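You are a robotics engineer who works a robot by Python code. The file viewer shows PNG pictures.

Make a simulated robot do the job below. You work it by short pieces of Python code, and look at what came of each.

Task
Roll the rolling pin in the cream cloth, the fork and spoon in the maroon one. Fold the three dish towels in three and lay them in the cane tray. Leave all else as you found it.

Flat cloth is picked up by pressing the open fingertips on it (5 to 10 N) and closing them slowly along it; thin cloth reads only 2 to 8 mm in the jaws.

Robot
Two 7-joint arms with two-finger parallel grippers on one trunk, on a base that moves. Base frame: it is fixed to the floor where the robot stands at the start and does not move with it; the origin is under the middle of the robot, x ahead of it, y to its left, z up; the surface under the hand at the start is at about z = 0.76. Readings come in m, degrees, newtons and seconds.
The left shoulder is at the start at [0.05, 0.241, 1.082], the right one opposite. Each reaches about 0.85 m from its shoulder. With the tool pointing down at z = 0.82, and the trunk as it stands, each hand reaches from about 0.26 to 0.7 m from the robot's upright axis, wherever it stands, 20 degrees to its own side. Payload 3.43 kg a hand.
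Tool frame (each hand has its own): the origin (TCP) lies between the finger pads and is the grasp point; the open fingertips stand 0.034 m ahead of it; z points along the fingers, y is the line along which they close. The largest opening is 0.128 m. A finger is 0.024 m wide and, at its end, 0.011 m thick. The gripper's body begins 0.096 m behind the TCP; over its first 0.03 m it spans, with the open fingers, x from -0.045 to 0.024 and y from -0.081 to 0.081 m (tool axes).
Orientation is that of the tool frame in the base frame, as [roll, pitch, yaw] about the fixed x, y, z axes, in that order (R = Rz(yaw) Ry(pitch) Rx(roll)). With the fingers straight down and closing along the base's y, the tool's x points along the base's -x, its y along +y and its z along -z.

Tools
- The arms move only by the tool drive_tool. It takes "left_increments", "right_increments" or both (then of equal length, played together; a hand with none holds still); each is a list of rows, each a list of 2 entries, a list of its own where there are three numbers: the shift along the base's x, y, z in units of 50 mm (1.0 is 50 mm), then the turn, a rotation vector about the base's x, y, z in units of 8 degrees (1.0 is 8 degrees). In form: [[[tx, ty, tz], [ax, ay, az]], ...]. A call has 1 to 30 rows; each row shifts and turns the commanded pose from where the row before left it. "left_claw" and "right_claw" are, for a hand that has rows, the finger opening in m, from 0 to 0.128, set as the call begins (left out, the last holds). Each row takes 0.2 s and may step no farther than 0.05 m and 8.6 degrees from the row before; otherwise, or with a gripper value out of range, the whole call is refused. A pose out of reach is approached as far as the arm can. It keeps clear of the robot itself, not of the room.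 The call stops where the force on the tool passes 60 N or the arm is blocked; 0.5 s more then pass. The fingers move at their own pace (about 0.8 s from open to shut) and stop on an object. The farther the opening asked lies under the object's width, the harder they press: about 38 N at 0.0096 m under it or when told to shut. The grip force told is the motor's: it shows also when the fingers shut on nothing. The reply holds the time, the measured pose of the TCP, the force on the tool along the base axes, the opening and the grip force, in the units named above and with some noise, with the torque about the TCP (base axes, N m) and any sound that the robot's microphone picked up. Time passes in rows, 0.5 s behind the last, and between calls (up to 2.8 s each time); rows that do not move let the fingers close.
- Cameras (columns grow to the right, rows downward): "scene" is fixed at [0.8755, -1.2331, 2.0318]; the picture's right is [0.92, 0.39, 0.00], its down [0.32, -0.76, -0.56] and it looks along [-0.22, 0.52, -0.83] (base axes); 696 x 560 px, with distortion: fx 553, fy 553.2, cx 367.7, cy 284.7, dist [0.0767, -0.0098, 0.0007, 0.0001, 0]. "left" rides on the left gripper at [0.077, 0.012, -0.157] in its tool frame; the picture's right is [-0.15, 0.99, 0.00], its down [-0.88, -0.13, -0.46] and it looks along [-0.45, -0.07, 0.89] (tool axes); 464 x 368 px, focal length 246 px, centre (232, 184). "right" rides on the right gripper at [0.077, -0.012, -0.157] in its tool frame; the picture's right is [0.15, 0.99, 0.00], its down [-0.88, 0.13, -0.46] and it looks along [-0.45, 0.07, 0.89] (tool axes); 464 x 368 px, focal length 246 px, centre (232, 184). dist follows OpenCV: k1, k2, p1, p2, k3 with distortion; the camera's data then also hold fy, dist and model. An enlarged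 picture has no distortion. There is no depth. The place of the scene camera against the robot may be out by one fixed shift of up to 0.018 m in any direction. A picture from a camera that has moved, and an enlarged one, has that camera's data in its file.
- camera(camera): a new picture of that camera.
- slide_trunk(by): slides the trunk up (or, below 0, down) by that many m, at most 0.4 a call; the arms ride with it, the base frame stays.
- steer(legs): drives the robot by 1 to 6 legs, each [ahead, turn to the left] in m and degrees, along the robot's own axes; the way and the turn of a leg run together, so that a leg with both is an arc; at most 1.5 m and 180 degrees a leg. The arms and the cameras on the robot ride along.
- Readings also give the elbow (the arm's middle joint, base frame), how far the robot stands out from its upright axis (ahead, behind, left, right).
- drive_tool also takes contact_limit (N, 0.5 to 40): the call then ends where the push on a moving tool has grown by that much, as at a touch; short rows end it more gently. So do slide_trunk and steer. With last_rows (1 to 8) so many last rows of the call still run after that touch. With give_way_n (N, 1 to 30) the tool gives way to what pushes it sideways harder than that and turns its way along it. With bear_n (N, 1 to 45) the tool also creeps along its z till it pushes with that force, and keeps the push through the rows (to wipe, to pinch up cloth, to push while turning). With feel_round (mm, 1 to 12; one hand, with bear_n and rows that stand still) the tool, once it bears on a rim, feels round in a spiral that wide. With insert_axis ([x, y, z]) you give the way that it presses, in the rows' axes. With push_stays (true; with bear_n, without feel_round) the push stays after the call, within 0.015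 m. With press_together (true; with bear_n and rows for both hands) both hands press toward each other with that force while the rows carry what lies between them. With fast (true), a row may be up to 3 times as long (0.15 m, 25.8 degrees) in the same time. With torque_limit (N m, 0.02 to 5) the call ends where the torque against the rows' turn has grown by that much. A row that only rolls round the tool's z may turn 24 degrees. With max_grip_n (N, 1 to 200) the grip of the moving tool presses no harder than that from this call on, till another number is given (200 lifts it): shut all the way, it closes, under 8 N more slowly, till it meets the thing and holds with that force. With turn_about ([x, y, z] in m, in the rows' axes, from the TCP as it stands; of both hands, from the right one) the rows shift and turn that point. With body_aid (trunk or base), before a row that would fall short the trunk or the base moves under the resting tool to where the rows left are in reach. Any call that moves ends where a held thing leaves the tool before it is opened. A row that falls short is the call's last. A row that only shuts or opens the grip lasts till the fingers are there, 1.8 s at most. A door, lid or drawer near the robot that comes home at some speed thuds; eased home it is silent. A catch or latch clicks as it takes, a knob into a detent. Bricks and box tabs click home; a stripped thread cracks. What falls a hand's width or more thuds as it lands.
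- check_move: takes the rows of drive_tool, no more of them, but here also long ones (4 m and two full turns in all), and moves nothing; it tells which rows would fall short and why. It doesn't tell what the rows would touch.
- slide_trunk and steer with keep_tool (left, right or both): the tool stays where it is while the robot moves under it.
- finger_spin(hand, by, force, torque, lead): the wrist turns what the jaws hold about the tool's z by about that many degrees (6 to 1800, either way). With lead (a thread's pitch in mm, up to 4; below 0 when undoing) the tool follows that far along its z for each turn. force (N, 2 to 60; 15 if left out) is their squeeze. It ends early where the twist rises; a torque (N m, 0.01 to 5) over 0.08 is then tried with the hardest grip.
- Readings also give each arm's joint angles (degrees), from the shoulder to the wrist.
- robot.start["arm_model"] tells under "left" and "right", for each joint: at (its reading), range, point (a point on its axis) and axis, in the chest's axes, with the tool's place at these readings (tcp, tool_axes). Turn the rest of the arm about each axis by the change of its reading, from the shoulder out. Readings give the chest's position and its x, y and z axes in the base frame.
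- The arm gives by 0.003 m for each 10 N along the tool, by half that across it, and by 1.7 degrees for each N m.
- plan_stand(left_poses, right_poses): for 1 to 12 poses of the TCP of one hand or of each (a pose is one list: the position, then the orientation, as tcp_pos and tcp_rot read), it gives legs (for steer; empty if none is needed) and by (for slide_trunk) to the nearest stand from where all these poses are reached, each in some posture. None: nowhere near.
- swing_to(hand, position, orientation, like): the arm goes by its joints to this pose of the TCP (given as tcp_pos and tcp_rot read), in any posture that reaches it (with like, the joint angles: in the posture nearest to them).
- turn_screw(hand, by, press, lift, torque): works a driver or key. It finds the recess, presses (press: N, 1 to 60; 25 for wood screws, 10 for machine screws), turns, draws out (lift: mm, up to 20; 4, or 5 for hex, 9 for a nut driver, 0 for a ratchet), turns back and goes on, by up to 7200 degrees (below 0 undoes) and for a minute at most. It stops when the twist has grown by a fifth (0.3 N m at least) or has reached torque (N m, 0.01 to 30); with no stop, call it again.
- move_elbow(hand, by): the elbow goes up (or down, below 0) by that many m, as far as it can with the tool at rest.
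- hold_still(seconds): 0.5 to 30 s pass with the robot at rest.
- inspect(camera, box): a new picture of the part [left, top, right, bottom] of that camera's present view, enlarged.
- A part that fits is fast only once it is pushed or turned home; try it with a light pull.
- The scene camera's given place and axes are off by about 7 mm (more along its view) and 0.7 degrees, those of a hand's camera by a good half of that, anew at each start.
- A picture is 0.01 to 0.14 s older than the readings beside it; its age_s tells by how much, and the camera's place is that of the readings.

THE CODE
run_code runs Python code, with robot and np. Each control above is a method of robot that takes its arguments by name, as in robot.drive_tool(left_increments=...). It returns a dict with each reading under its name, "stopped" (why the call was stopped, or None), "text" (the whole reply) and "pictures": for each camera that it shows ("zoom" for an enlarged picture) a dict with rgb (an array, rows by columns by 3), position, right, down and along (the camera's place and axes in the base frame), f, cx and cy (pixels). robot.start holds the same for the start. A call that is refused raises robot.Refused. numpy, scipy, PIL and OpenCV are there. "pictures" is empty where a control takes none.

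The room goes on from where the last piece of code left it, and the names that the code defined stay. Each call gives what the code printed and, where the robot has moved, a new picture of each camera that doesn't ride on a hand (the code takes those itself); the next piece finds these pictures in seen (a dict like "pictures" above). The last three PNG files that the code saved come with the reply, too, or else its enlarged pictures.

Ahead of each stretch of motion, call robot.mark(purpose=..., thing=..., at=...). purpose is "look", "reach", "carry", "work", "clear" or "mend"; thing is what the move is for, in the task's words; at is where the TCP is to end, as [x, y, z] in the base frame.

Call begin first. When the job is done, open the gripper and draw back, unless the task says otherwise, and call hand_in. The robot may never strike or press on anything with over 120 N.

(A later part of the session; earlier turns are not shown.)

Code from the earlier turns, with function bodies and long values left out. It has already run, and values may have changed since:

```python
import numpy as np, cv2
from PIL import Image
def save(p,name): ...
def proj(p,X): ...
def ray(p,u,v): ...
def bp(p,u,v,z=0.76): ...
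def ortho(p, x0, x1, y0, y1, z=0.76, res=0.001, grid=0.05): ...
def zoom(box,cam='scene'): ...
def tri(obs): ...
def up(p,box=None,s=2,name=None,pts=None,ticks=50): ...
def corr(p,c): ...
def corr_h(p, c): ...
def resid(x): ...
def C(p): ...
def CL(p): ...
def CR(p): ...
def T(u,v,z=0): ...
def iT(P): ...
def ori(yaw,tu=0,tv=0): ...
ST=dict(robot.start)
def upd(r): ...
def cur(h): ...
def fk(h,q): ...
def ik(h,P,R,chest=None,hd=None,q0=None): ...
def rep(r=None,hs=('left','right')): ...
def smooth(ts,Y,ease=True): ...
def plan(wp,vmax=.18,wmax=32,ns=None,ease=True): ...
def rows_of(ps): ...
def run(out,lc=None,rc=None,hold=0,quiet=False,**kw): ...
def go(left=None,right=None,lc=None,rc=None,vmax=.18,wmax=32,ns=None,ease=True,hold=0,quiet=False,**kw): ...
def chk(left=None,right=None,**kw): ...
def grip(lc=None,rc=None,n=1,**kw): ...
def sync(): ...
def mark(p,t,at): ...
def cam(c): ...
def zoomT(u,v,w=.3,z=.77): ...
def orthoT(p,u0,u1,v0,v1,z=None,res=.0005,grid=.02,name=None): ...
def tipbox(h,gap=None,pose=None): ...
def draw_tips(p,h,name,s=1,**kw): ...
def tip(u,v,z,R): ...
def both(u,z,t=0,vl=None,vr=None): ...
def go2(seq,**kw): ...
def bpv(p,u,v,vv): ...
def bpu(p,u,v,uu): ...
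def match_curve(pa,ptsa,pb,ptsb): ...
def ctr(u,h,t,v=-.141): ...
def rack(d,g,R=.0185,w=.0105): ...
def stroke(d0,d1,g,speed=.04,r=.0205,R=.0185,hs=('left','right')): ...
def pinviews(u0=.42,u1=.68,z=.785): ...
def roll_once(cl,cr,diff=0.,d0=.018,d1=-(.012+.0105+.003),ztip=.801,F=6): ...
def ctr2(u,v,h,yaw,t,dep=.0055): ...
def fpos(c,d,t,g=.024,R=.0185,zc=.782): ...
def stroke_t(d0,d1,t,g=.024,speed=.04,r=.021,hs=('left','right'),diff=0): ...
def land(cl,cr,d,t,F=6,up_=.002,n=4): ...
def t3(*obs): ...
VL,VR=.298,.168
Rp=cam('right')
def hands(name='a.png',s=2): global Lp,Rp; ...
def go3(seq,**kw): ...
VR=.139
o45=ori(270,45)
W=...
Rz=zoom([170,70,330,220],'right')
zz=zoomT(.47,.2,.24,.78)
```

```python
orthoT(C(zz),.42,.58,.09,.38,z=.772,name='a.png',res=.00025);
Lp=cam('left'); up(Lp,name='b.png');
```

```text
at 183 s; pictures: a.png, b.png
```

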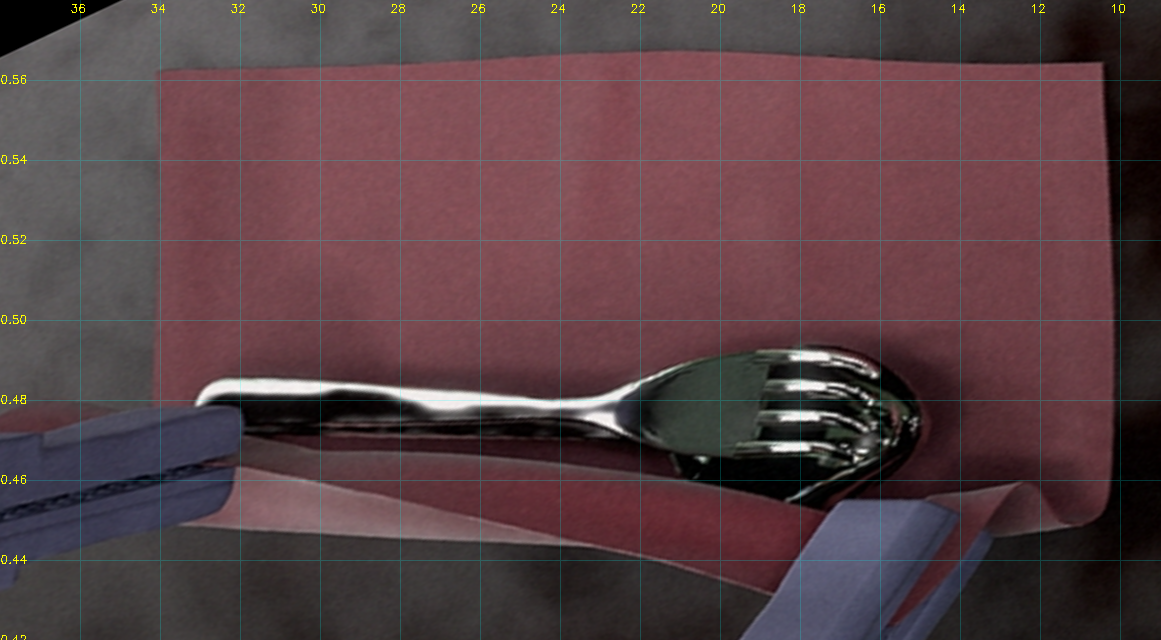

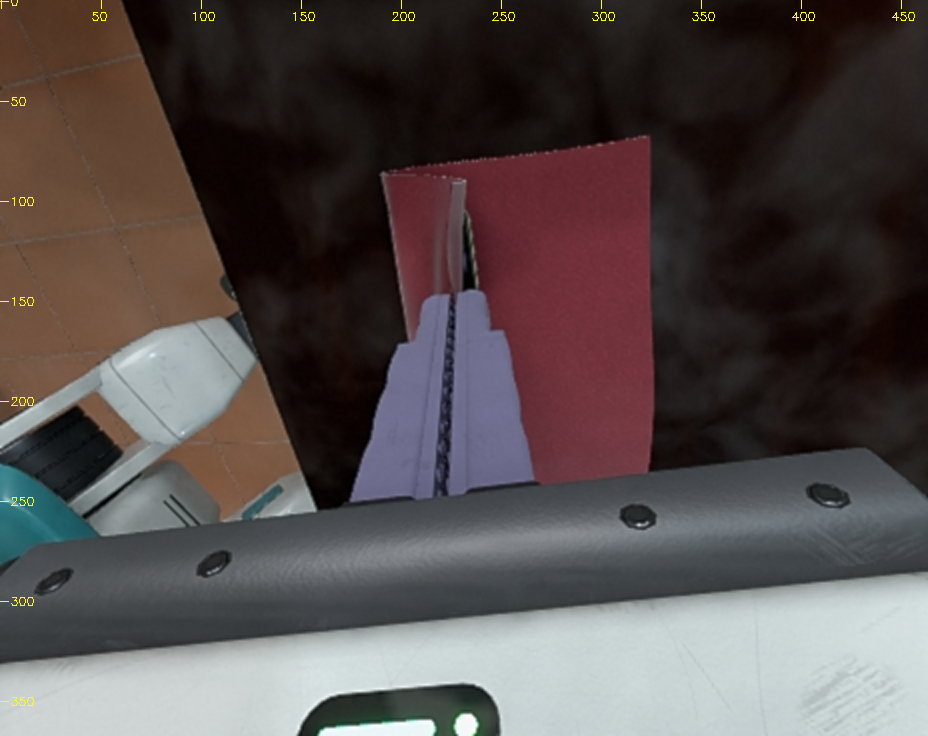

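```python
def goLR(Ls,Rs,**kw):
    return go(left=[(tip(u,VL,z,ori(90,t)),ori(90,t)) for u,z,t in Ls] if Ls else None,right=[(tip(u,VR,z,ori(270,t)),ori(270,t)) for u,z,t in Rs] if Rs else None,**kw)
mark('work','maroon cloth',tip(.492,VR,.796,ori(270,-20)))
goLR([(.478,.804,-10),(.486,.797,-15),(.497,.775,-20)],[(.459,.805,20),(.476,.806,-5),(.492,.7965,-20)],ns=[5,5,4])
hands()
zz=zoomT(.47,.2,.24,.78); save(zz,'b.png')
```

```text
left uvz [0.5079 0.2984 0.8065] x [-0.  1. -0.] z [-0.35 -0.   -0.94] F [-0.8  0.4 -2.2] gap 0.0014 gf 37.8 q [89.6, 7.4, -101.7, 50.3, 104.3, -99.7, -69.6]
right uvz [0.5025 0.1388 0.8289] x [-0. -1.  0.] z [-0.34  0.   -0.94] F [-1.8  2.   0.4] gap 0.0018 gf 37.8 q [87.7, 17.2, -91.9, 75.3, 108.4, -90.4, -10.1]
t 185.8 ["left joints allow a turn about the tool's z of: [100.0, -250.0]", "right joints allow a turn about the tool's z of: [210.0, -160.0]"]
at 186 s; pictures: scene, a.png, b.png
```

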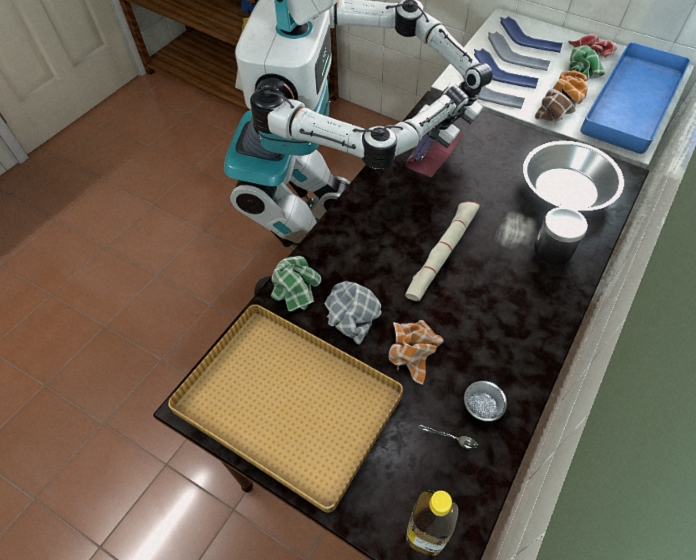

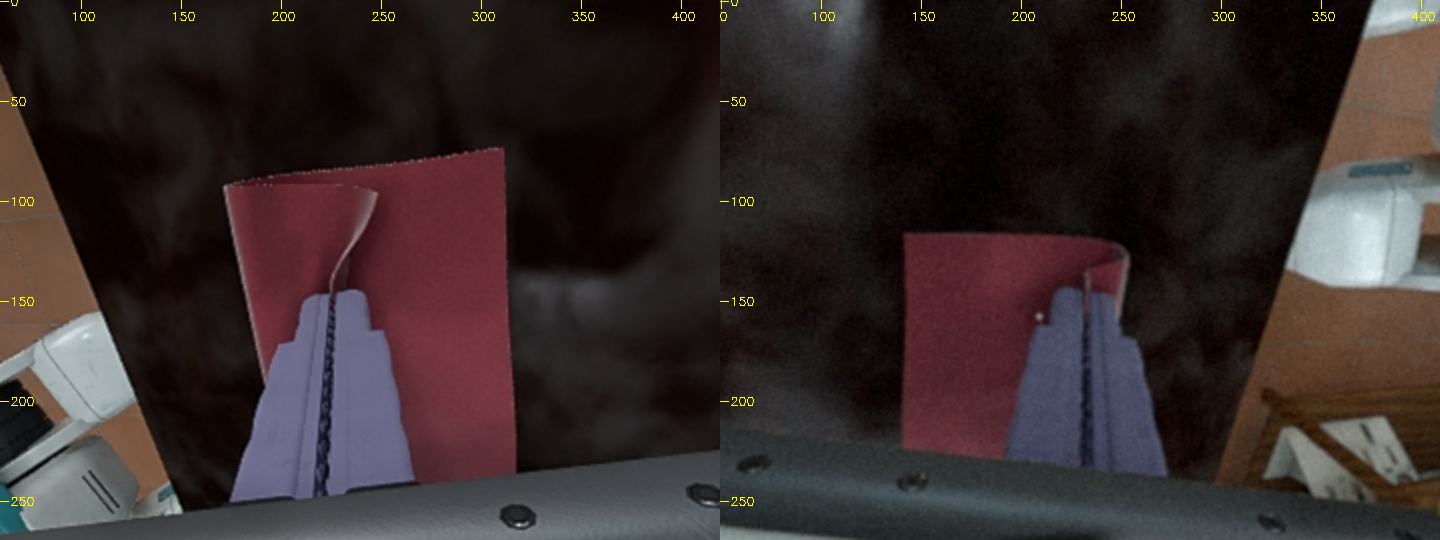

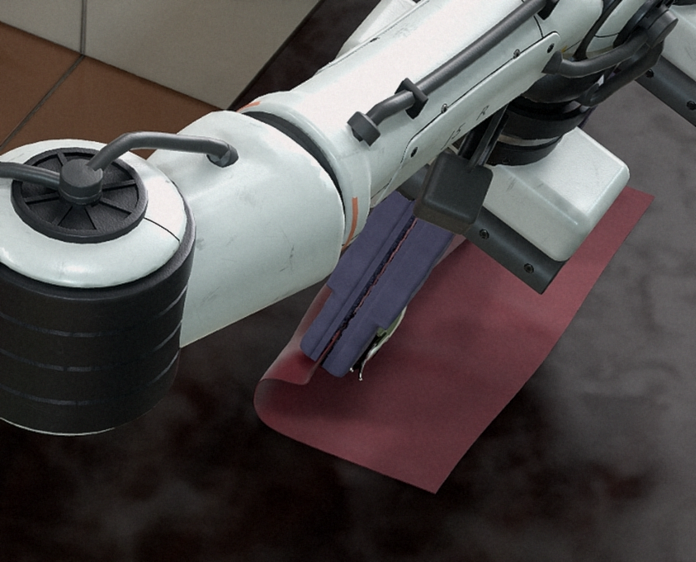

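```python
hands()
zoomT(0.49,0.23,0.2,0.77)
print(ST.keys() if isinstance(ST,dict) else ST)
```

```text
dict_keys(['stopped', 'text', 'time_s', 'left_tcp_pos', 'left_tcp_rot', 'left_contact_force', 'left_moment', 'left_finger_gap', 'left_finger_force', 'left_joint angles', 'left_elbow', 'right_tcp_pos', 'right_tcp_rot', 'right_contact_force', 'right_moment', 'right_finger_gap', 'right_finger_force', 'right_joint angles', 'right_elbow', 'trunk travel left (down, up)', 'robot x, y, heading', 'stands out', 'chest position', 'chest axes', 'pictures', 'arm_model', "right joints allow a turn about the tool's z of", 'left_mean force', 'right_mean force', "left joints allow a turn about the tool's z of"])
at 186 s; pictures: a.png
```

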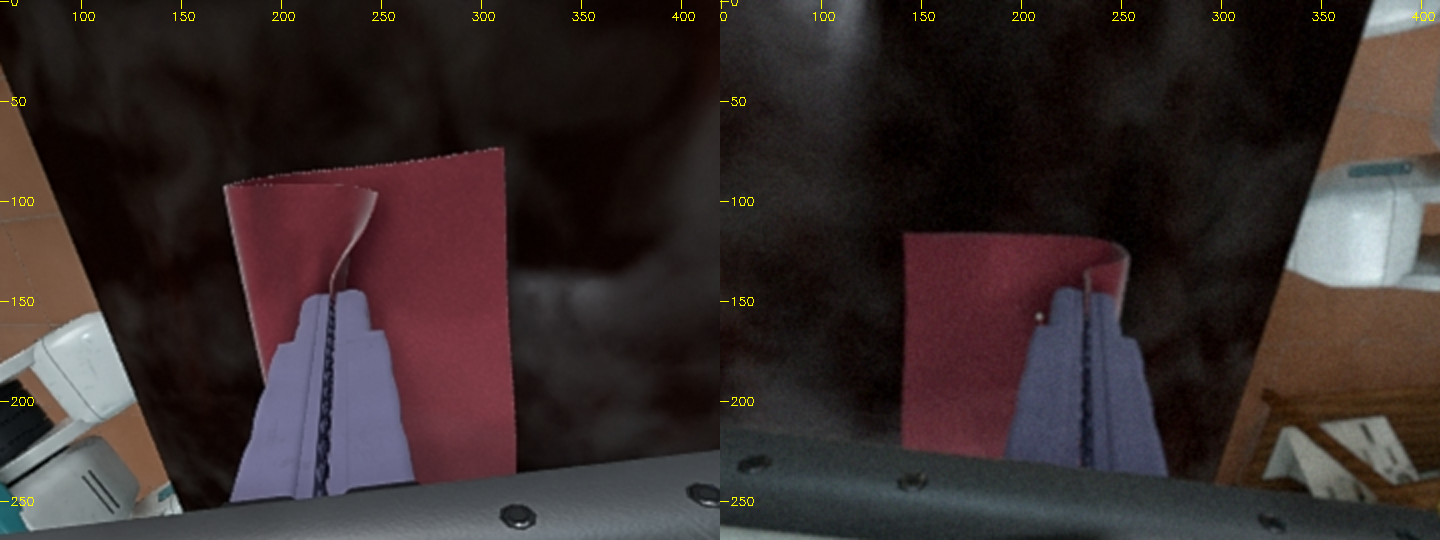

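```python
S=cam('scene')
z=zoomT(0.49,0.23,0.3,0.77)
save(z,'z.png'); save(S,'s.png')
```

```text
at 186 s; pictures: z.png, s.png
```

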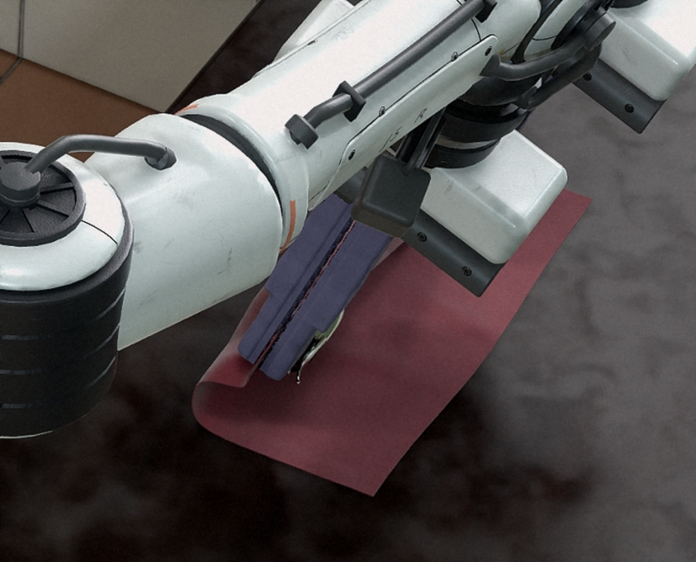

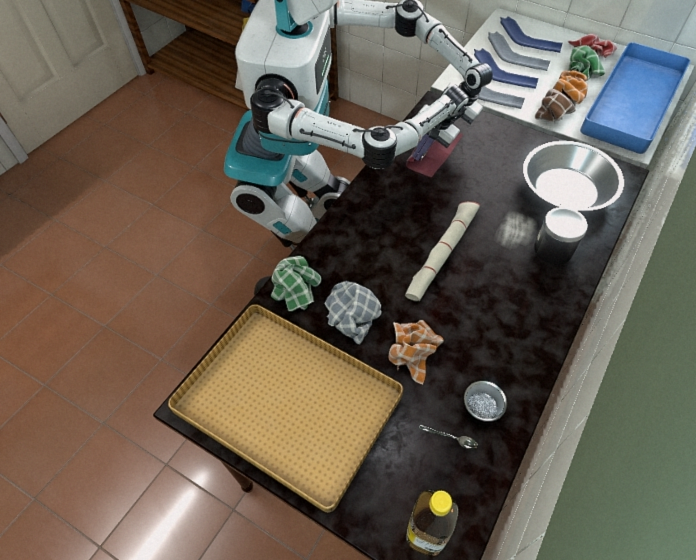

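```python
z1=zoomT(0.49,0.15,0.1,0.78)
zr=zoom([170,100,290,200],'right')
zl=zoom([160,60,330,200],'left')
up(z1,None,1.5,'z1.png');up(zr,None,2,'z2.png');up(zl,None,2,'z3.png')
```

```text
at 186 s; pictures: z1.png, z2.png, z3.png
```

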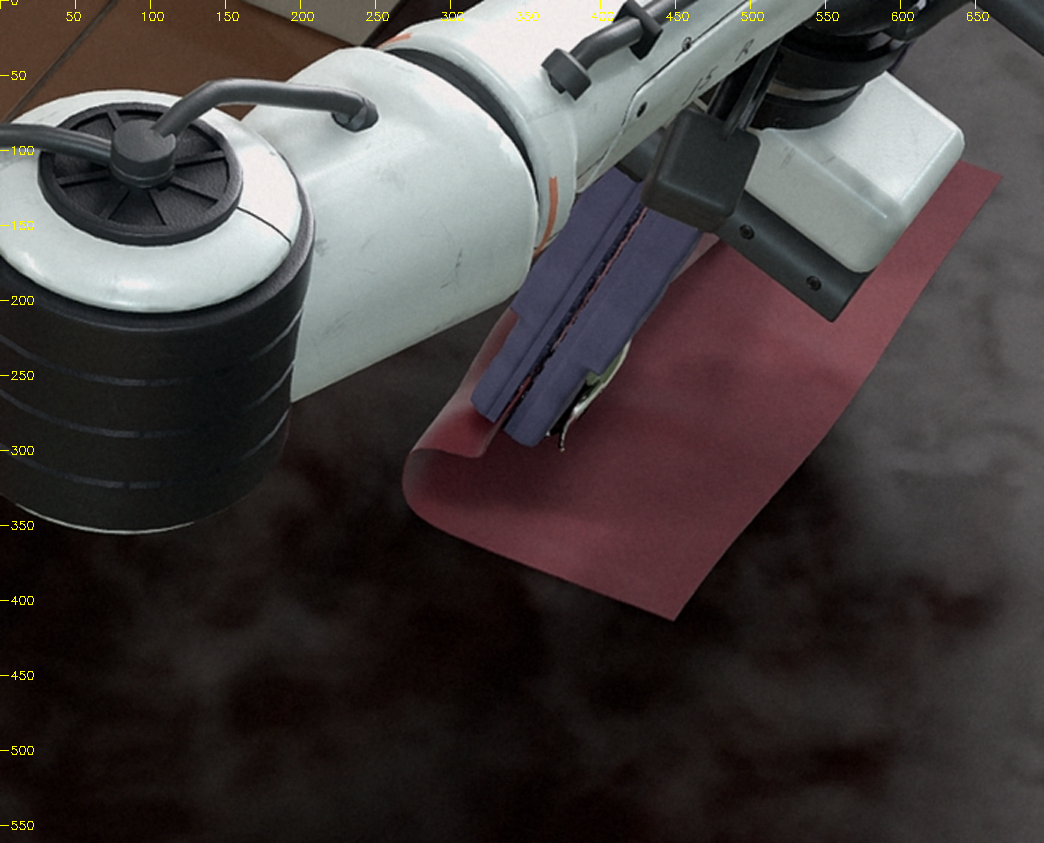

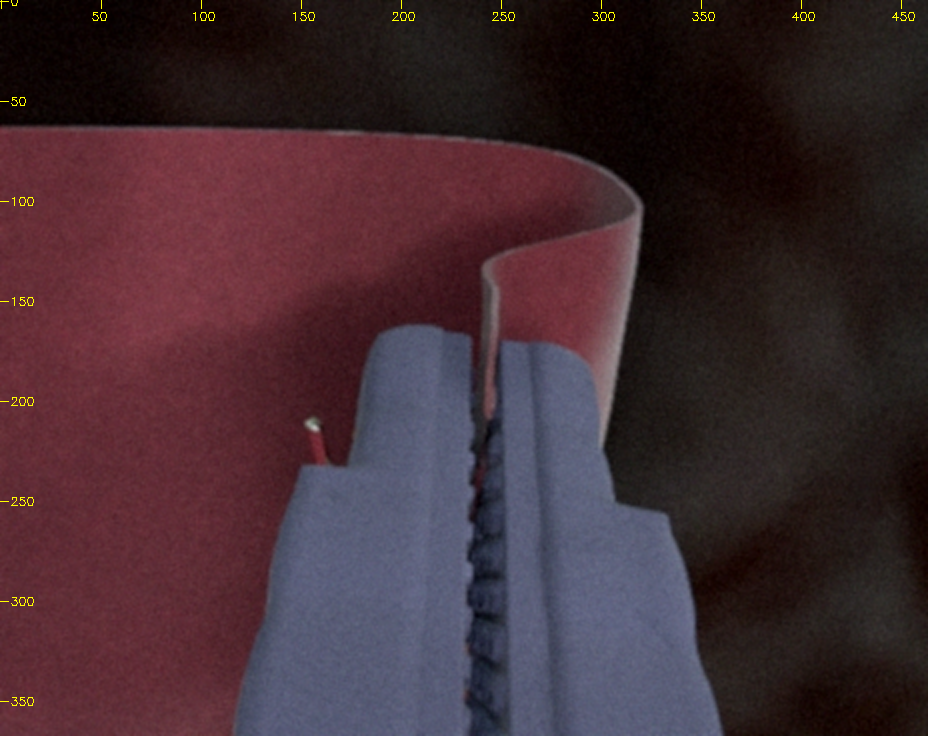

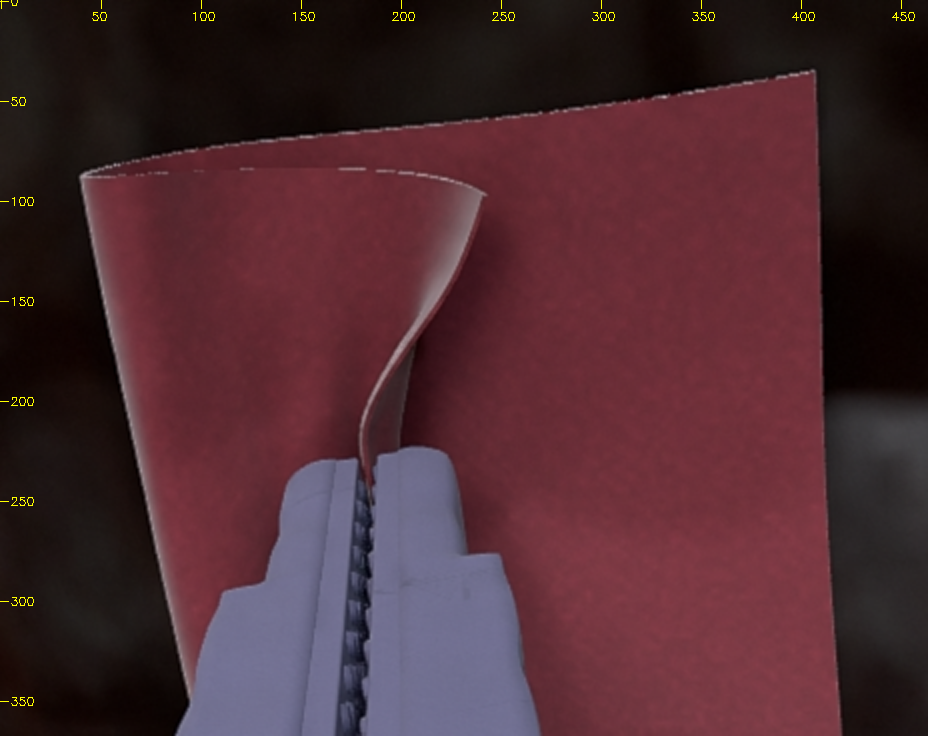

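```python
Cz=C(z1); Cr=CR(zr); Cl=CL(zl)
print('tine',t3((Cz,375,299),(Cr,156,212)))
print('hem R corner',t3((Cz,320,303),(Cr,243,133)))
print('hem R top?',t3((Cz,333,281),(Cr,246,145)))
print('fold R', iT(bpv(Cz,268,322,.1145)), iT(bpv(Cr,320,104,.1145)))
for q in [(450,413),(668,118)]: print('far corner',iT(bp(Cz,*q,.761)))
for q in [(407,35),(420,365),(40,88),(242,97),(95,350)]: print('L',q,iT(bp(Cl,*q,.762)))
for q in [(278,347),(268,322),(275,300),(320,303),(330,285)]: print('R edge', iT(bpv(Cz,*q,.1145)))
for q in [(420,228),(410,245),(395,255),(377,290),(368,289)]: print('head', iT(bp(Cz,*q,.77)),iT(bp(Cz,*q,.785)))
rep()
```

```text
tine (array([0.5035, 0.1448, 0.7806]), np.float64(0.0007))
hem R corner (array([0.4865, 0.1223, 0.7873]), np.float64(0.0002))
hem R top? (array([0.4936, 0.1187, 0.807 ]), np.float64(0.0001))
fold R [0.4648 0.1145 0.7709] [0.4685 0.1145 0.7881]
far corner [0.5608 0.1158 0.761 ]
far corner [0.5586 0.3529 0.761 ]
L (407, 35) [0.5586 0.3566 0.762 ]
L (420, 365) [0.5628 0.2584 0.762 ]
L (40, 88) [0.4469 0.3543 0.762 ]
L (242, 97) [0.5134 0.3456 0.762 ]
L (95, 350) [0.4426 0.2569 0.762 ]
R edge [0.4712 0.1145 0.7583]
R edge [0.4648 0.1145 0.7709]
R edge [0.4674 0.1145 0.7858]
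R edge [0.4903 0.1145 0.7952]
R edge [0.4943 0.1145 0.8081]
head [0.4952 0.2094 0.77  ] [0.5017 0.1938 0.785 ]
head [0.4966 0.1965 0.77  ] [0.5031 0.181  0.785 ]
head [0.4938 0.1867 0.77  ] [0.5003 0.1713 0.785 ]
head [0.4977 0.1611 0.77  ] [0.5042 0.1461 0.785 ]
head [0.4938 0.1595 0.77  ] [0.5003 0.1445 0.785 ]
left uvz [0.5079 0.2984 0.8065] x [-0.  1. -0.] z [-0.35 -0.   -0.94] F [-0.8  0.4 -2.2] gap 0.0014 gf 37.8 q [89.6, 7.4, -101.7, 50.3, 104.3, -99.7, -69.6]
right uvz [0.5025 0.1388 0.8289] x [-0. -1.  0.] z [-0.34  0.   -0.94] F [-1.8  2.   0.4] gap 0.0018 gf 37.8 q [87.7, 17.2, -91.9, 75.3, 108.4, -90.4, -10.1]
at 186 s; pictures: none, as the robot has not moved
```

```python
sync()
mark('work','maroon cloth',tip(.532,VR,.768,ori(270,-8)))
goLR([(.487,.780,-20)],None,ns=[2],quiet=True,max_grip_n=200)
goLR([(.488,.780,-20),(.500,.780,-15),(.514,.777,-9),(.518,.769,-8)],[(.493,.7965,-20),(.507,.797,-15),(.529,.793,-9),(.533,.769,-8)],lc=.026,rc=.026,ns=[2.5,1.5,2.5,3])
hands()
z1=zoomT(0.49,0.15,0.1,0.78); up(z1,None,1.3,'z1.png');
```

```text
left uvz [0.5237 0.2983 0.8025] x [-0.  1.  0.] z [-0.14 -0.   -0.99] F [-0.3  0.9 -1.6] gap 0.0266 gf 0.0 q [92.2, 14.7, -102.1, 65.0, 100.6, -87.7, -62.8]
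right uvz [0.5385 0.1388 0.8022] x [ 0. -1. -0.] z [-0.14  0.   -0.99] F [ 0.9 -1.1  0.7] gap 0.0259 gf 0.8 q [89.8, 17.4, -97.2, 77.9, 99.6, -83.9, -8.5]
t 189.4 ["left joints allow a turn about the tool's z of: [110.0, -250.0]", "right joints allow a turn about the tool's z of: [180.0, -160.0]"]
at 190 s; pictures: scene, a.png, z1.png
```

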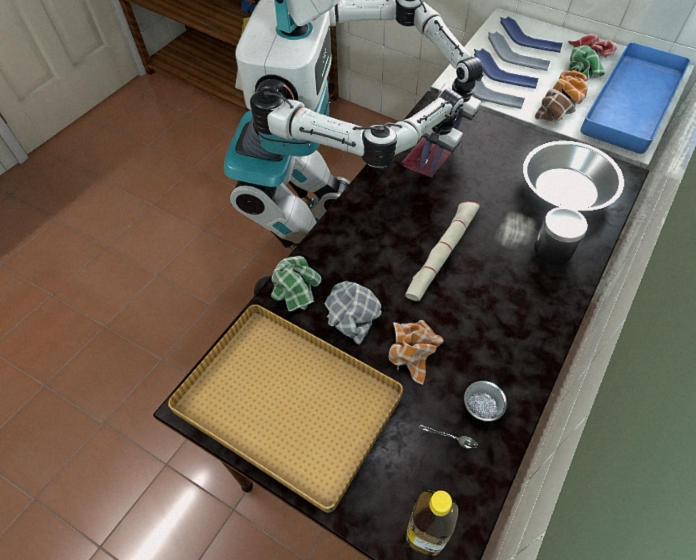

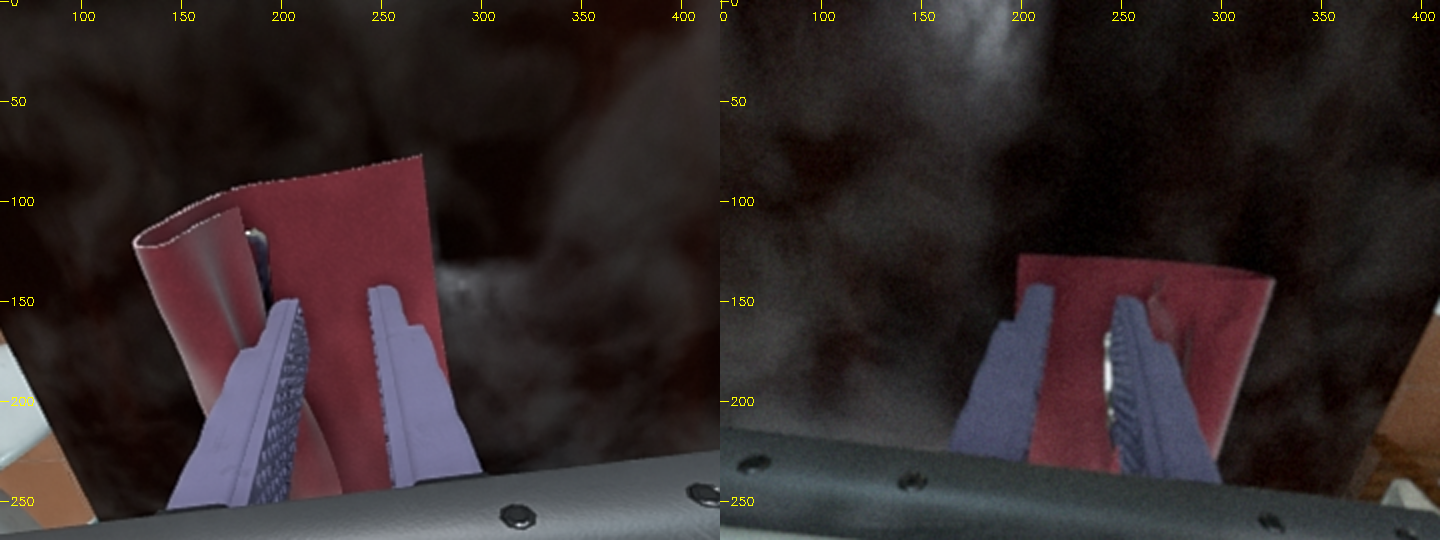

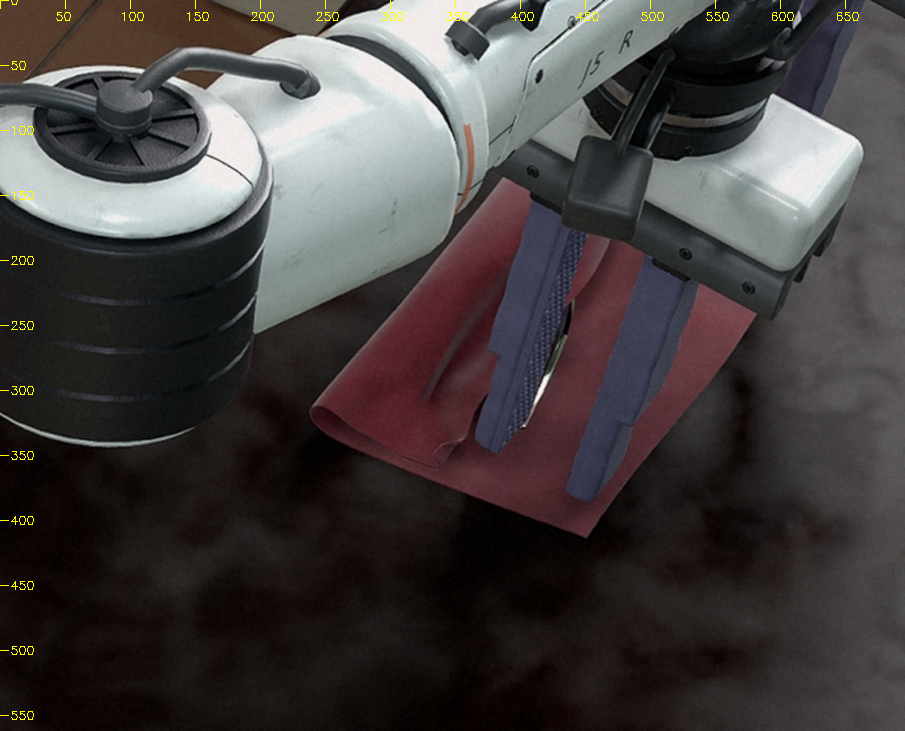

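```python
zr=zoom([190,110,340,240],'right')
zl=zoom([120,65,290,255],'left')
z1=zoomT(0.50,0.16,0.1,0.775)
up(z1,[200,100,620,440],2.6,'z1.png');up(zr,None,2,'z2.png');up(zl,None,2,'z3.png');
```

```text
at 190 s; pictures: z1.png, z2.png, z3.png
```

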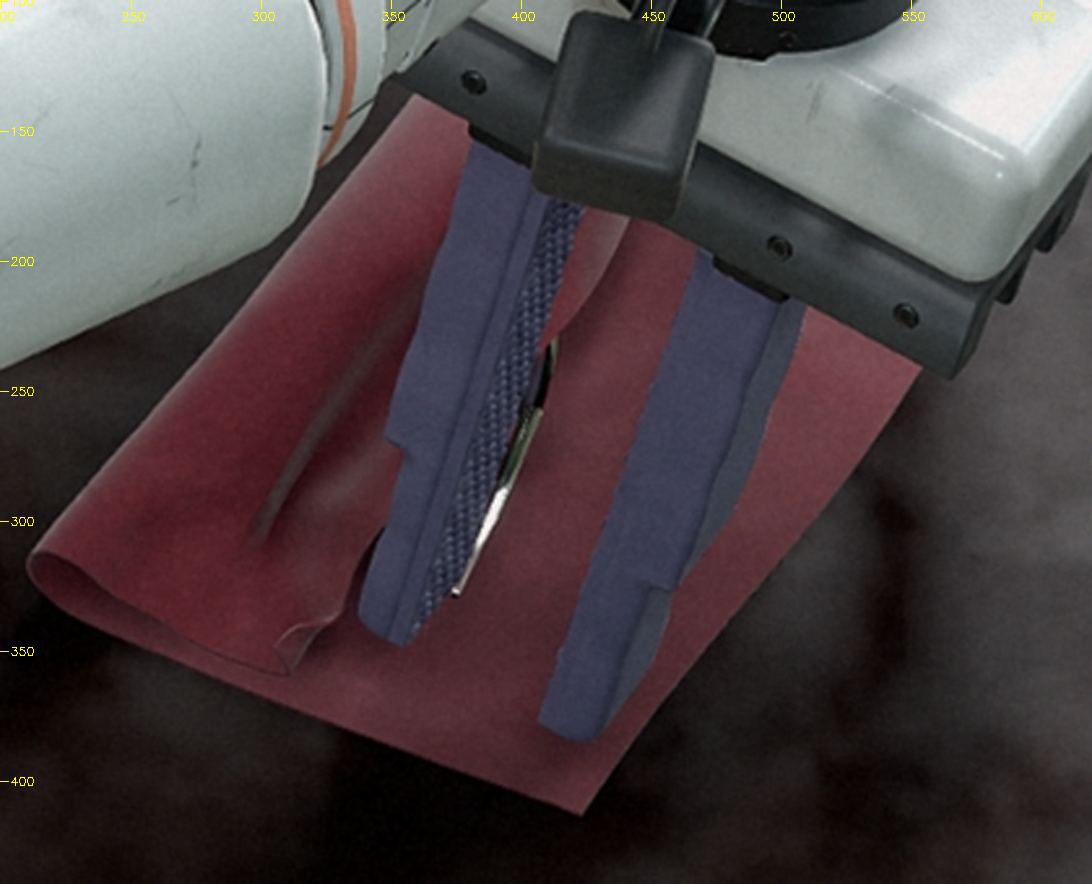

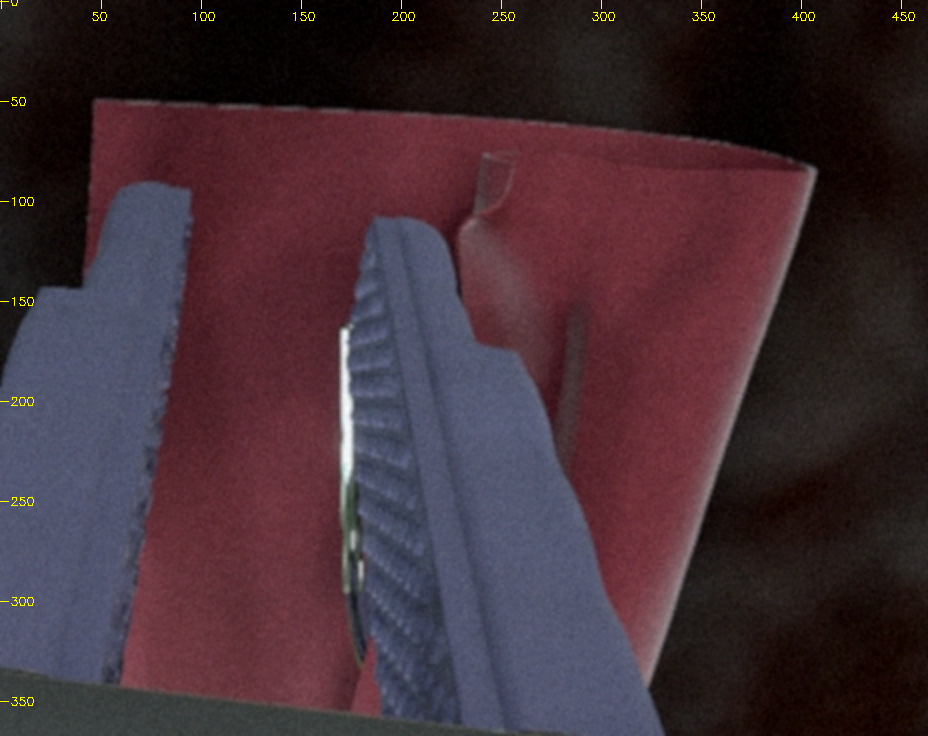

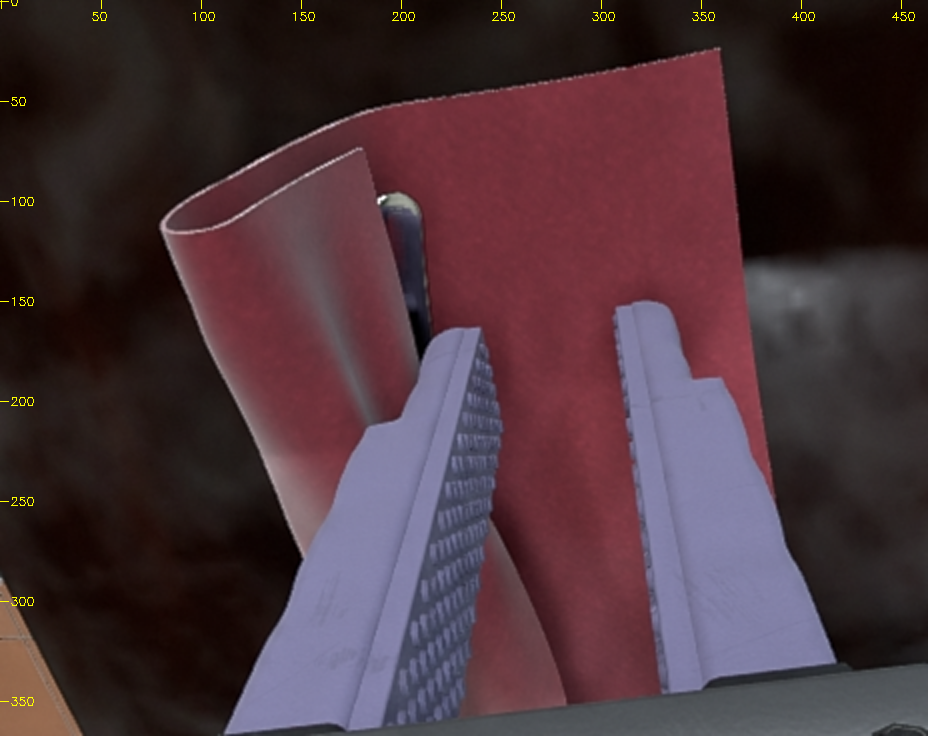

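```python
Cz=C(z1); Cr=CR(zr); Cl=CL(zl)
print('tine',t3((Cz,375,327),(Cr,172,164)))
print('tine base',t3((Cz,404,258),(Cr,174,295)))
print('hem R corner',t3((Cz,312,340),(Cr,256,78)),t3((Cz,310,358),(Cr,242,77)))
print('hem R',t3((Cz,326,338),(Cr,236,110)))
print('fold R',t3((Cz,212,316),(Cr,406,85)))
print('ridge',t3((Cz,298,308),(Cr,288,155)))
for q in [(359,24),(385,245),(82,112),(180,74),(198,97),(213,155),(150,275),(245,262),(283,350),(185,55)]: print('L',q,iT(bp(Cl,*q,.762)),iT(bp(Cl,*q,.772)))
for q in [(410,232),(428,208),(441,183),(255,137)]: print('S',q,iT(bp(Cz,*q,.762)),iT(bp(Cz,*q,.775)))
```

```text
tine (array([0.5198, 0.1456, 0.77  ]), np.float64(0.0001))
tine base (array([0.5113, 0.1912, 0.7728]), np.float64(0.0005))
hem R corner (array([0.5028, 0.1142, 0.7785]), np.float64(0.0004)) (array([0.5009, 0.1189, 0.7623]), np.float64(0.0006))
hem R (array([0.504 , 0.1265, 0.7706]), np.float64(0.0001))
fold R (array([0.4504, 0.1148, 0.7667]), np.float64(0.0005))
ridge (array([0.482 , 0.141 , 0.7666]), np.float64(0.0004))
L (359, 24) [0.5552 0.3568 0.762 ] [0.5553 0.3576 0.772 ]
L (385, 245) [0.5601 0.2621 0.762 ] [0.56   0.2679 0.772 ]
L (82, 112) [0.4341 0.3375 0.762 ] [0.4405 0.3393 0.772 ]
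L (180, 74) [0.4824 0.3477 0.762 ] [0.4862 0.349  0.772 ]
L (198, 97) [0.4877 0.3378 0.762 ] [0.4913 0.3396 0.772 ]
L (213, 155) [0.4886 0.3124 0.762 ] [0.4921 0.3156 0.772 ]
L (150, 275) [0.4409 0.2521 0.762 ] [0.4469 0.2584 0.772 ]
L (245, 262) [0.4926 0.2569 0.762 ] [0.496 0.263 0.772]
L (283, 350) [0.5032 0.2003 0.762 ] [0.506  0.2093 0.772 ]
L (185, 55) [0.4863 0.3546 0.762 ] [0.49   0.3556 0.772 ]
S (410, 232) [0.5004 0.2198 0.762 ] [0.5059 0.2062 0.775 ]
S (428, 208) [0.5    0.2392 0.762 ] [0.5056 0.2255 0.775 ]
S (441, 183) [0.4972 0.2583 0.762 ] [0.5028 0.2443 0.775 ]
S (255, 137) [0.4048 0.2398 0.762 ] [0.4113 0.226  0.775 ]
at 190 s; pictures: none, as the robot has not moved
```

```python
sync()
VR=.165
R3=ori(270,-3)
chk(right=[(tip(.536,.142,.782,R3),R3),(tip(.5455,VR,.780,R3),R3)],ns=[2,2])
mark('mend','fork',tip(.5455,VR,.780,R3))
go(right=[(tip(.535,.141,.783,R3),R3),(tip(.5455,VR,.781,R3),R3)],rc=.016,ns=[2,2])
zr=zoom([190,90,340,240],'right')
z1=zoomT(0.50,0.16,0.1,0.775)
up(z1,[200,100,620,440],2.6,'z1.png');up(zr,None,2,'z2.png');
```

```text
4 rows: every row is in reach
right uvz [0.548  0.1652 0.8145] x [-0.   -1.    0.01] z [-0.05 -0.01 -1.  ] F [-1.9  0.7 -0.1] gap 0.0158 gf 0.0 q [91.5, 12.2, -97.3, 74.1, 96.4, -84.6, -6.6]
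t 191.3 ["right joints allow a turn about the tool's z of: [170.0, -150.0]"]
at 191 s; pictures: scene, z1.png, z2.png
```

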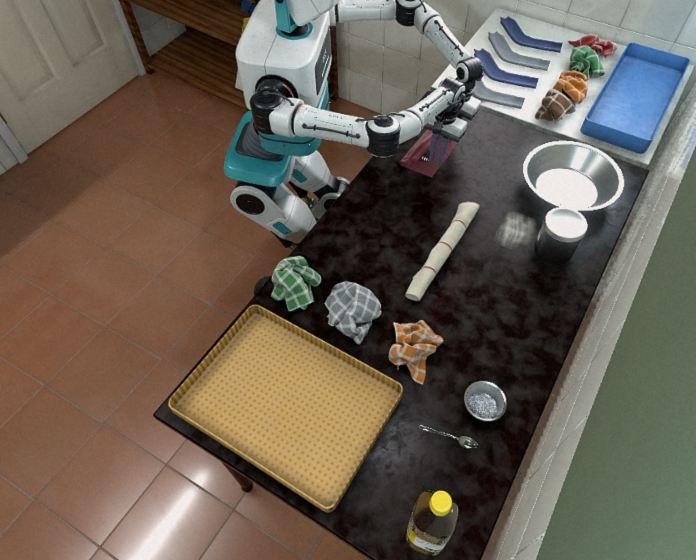

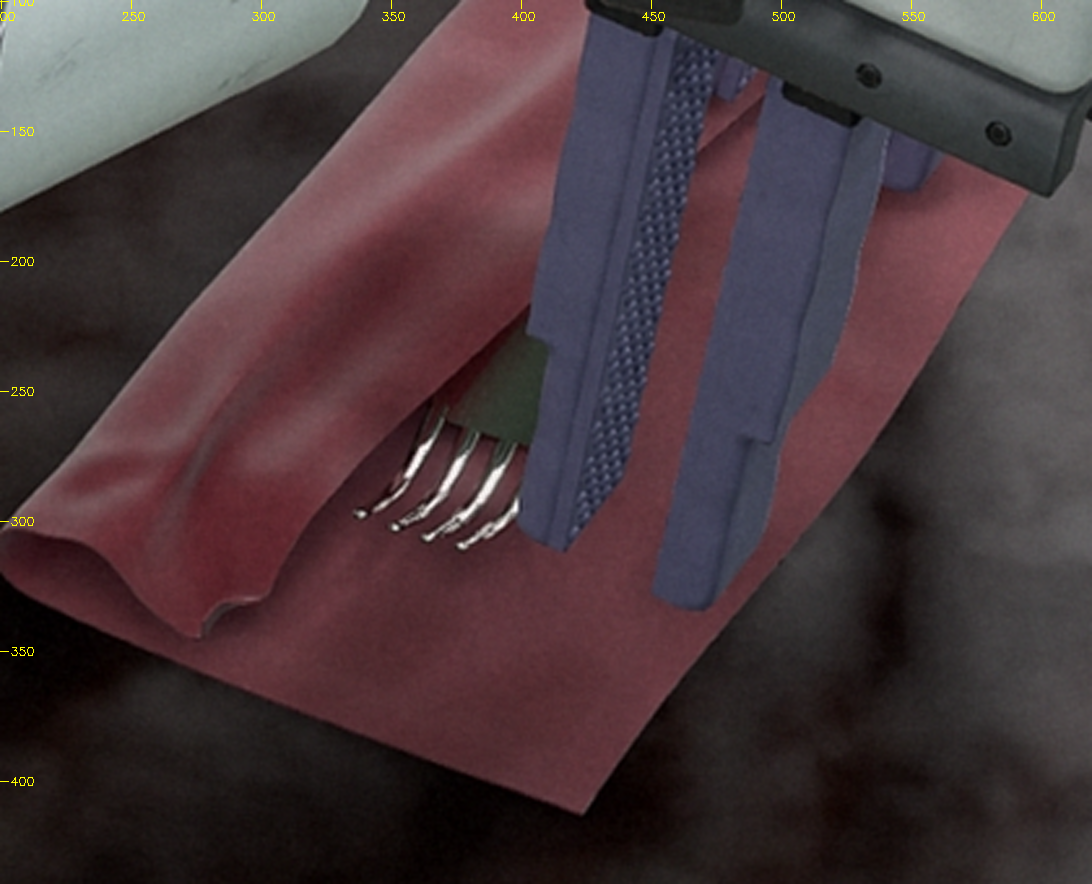

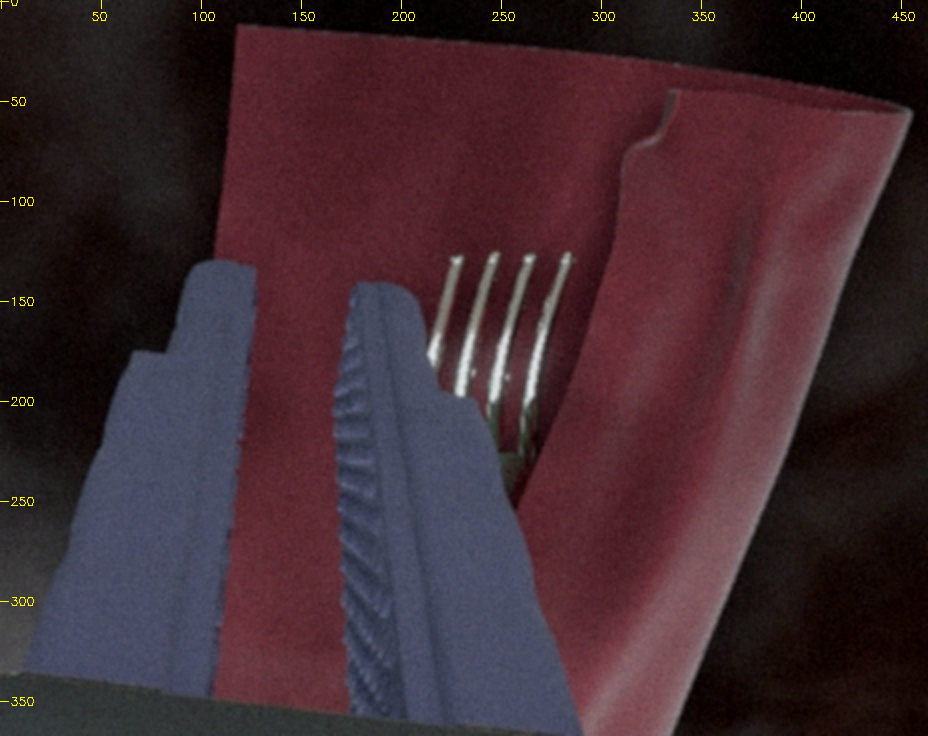

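```python
Cz=C(z1); Cr=CR(zr)
print('tine far',t3((Cz,377,309),(Cr,228,129)))
print('tine near',t3((Cz,338,297),(Cr,283,128)))
print('tine base',t3((Cz,377,262),(Cr,253,226)))
print('hem',t3((Cz,301,330),(Cr,312,76)))
print('fold',t3((Cz,199,313),(Cr,455,57)))
print('corner',t3((Cz,276,344),(Cr,336,45)))
for q in [(306,120),(298,155),(285,195),(270,230),(258,255)]:
    best=None
    for zz in np.arange(.76,.80,.0005):
        P=bp(Cr,*q,zz); c=proj(Cz,P)
        cur_=np.array([(301,330),(310,310),(322,292),(340,272),(365,252),(385,233),(402,217)],float)
        tt=np.linspace(0,6,200); cc=np.c_[np.interp(tt,range(7),cur_[:,0]),np.interp(tt,range(7),cur_[:,1])]
        d=np.linalg.norm(cc-c,axis=1).min()
        if best is None or d<best[0]: best=(d,iT(P))
    print(q,best)
print(iT(bp(Cz,424,412,.761)))
```

```text
tine far (array([0.5192, 0.1478, 0.779 ]), np.float64(0.0006))
tine near (array([0.5003, 0.1451, 0.779 ]), np.float64(0.0009))
tine base (array([0.4988, 0.1884, 0.7665]), np.float64(0.0002))
hem (array([0.4906, 0.1291, 0.7663]), np.float64(0.0009))
fold (array([0.4424, 0.1162, 0.7642]), np.float64(0.0002))
corner (array([0.4836, 0.1183, 0.7625]), np.float64(0.001))
(306, 120) (np.float64(1.3534903729996144), array([0.5019, 0.1361, 0.8   ]))
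(298, 155) (np.float64(0.16413059935641922), array([0.4985, 0.1497, 0.792 ]))
(285, 195) (np.float64(0.15137990377858862), array([0.4953, 0.1681, 0.7815]))
(270, 230) (np.float64(0.09472698183018388), array([0.4966, 0.1832, 0.7795]))
(258, 255) (np.float64(0.052035210714822054), array([0.5002, 0.1916, 0.784 ]))
[0.5612 0.1169 0.761 ]
at 191 s; pictures: none, as the robot has not moved
```

```python
P0=robot.start['pictures']
print(P0.keys())
up(P0['scene'],[330,90,530,320],4,'a.png');
if 'left' in P0: Image.fromarray(np.hstack([up(P0['left'],None,1.5),up(P0['right'],None,1.5)])).save('b.png')
zl=zoom([110,65,290,255],'left'); up(zl,None,2,'c.png');
```

```text
dict_keys(['scene', 'right', 'left'])
at 191 s; pictures: a.png, b.png, c.png
```

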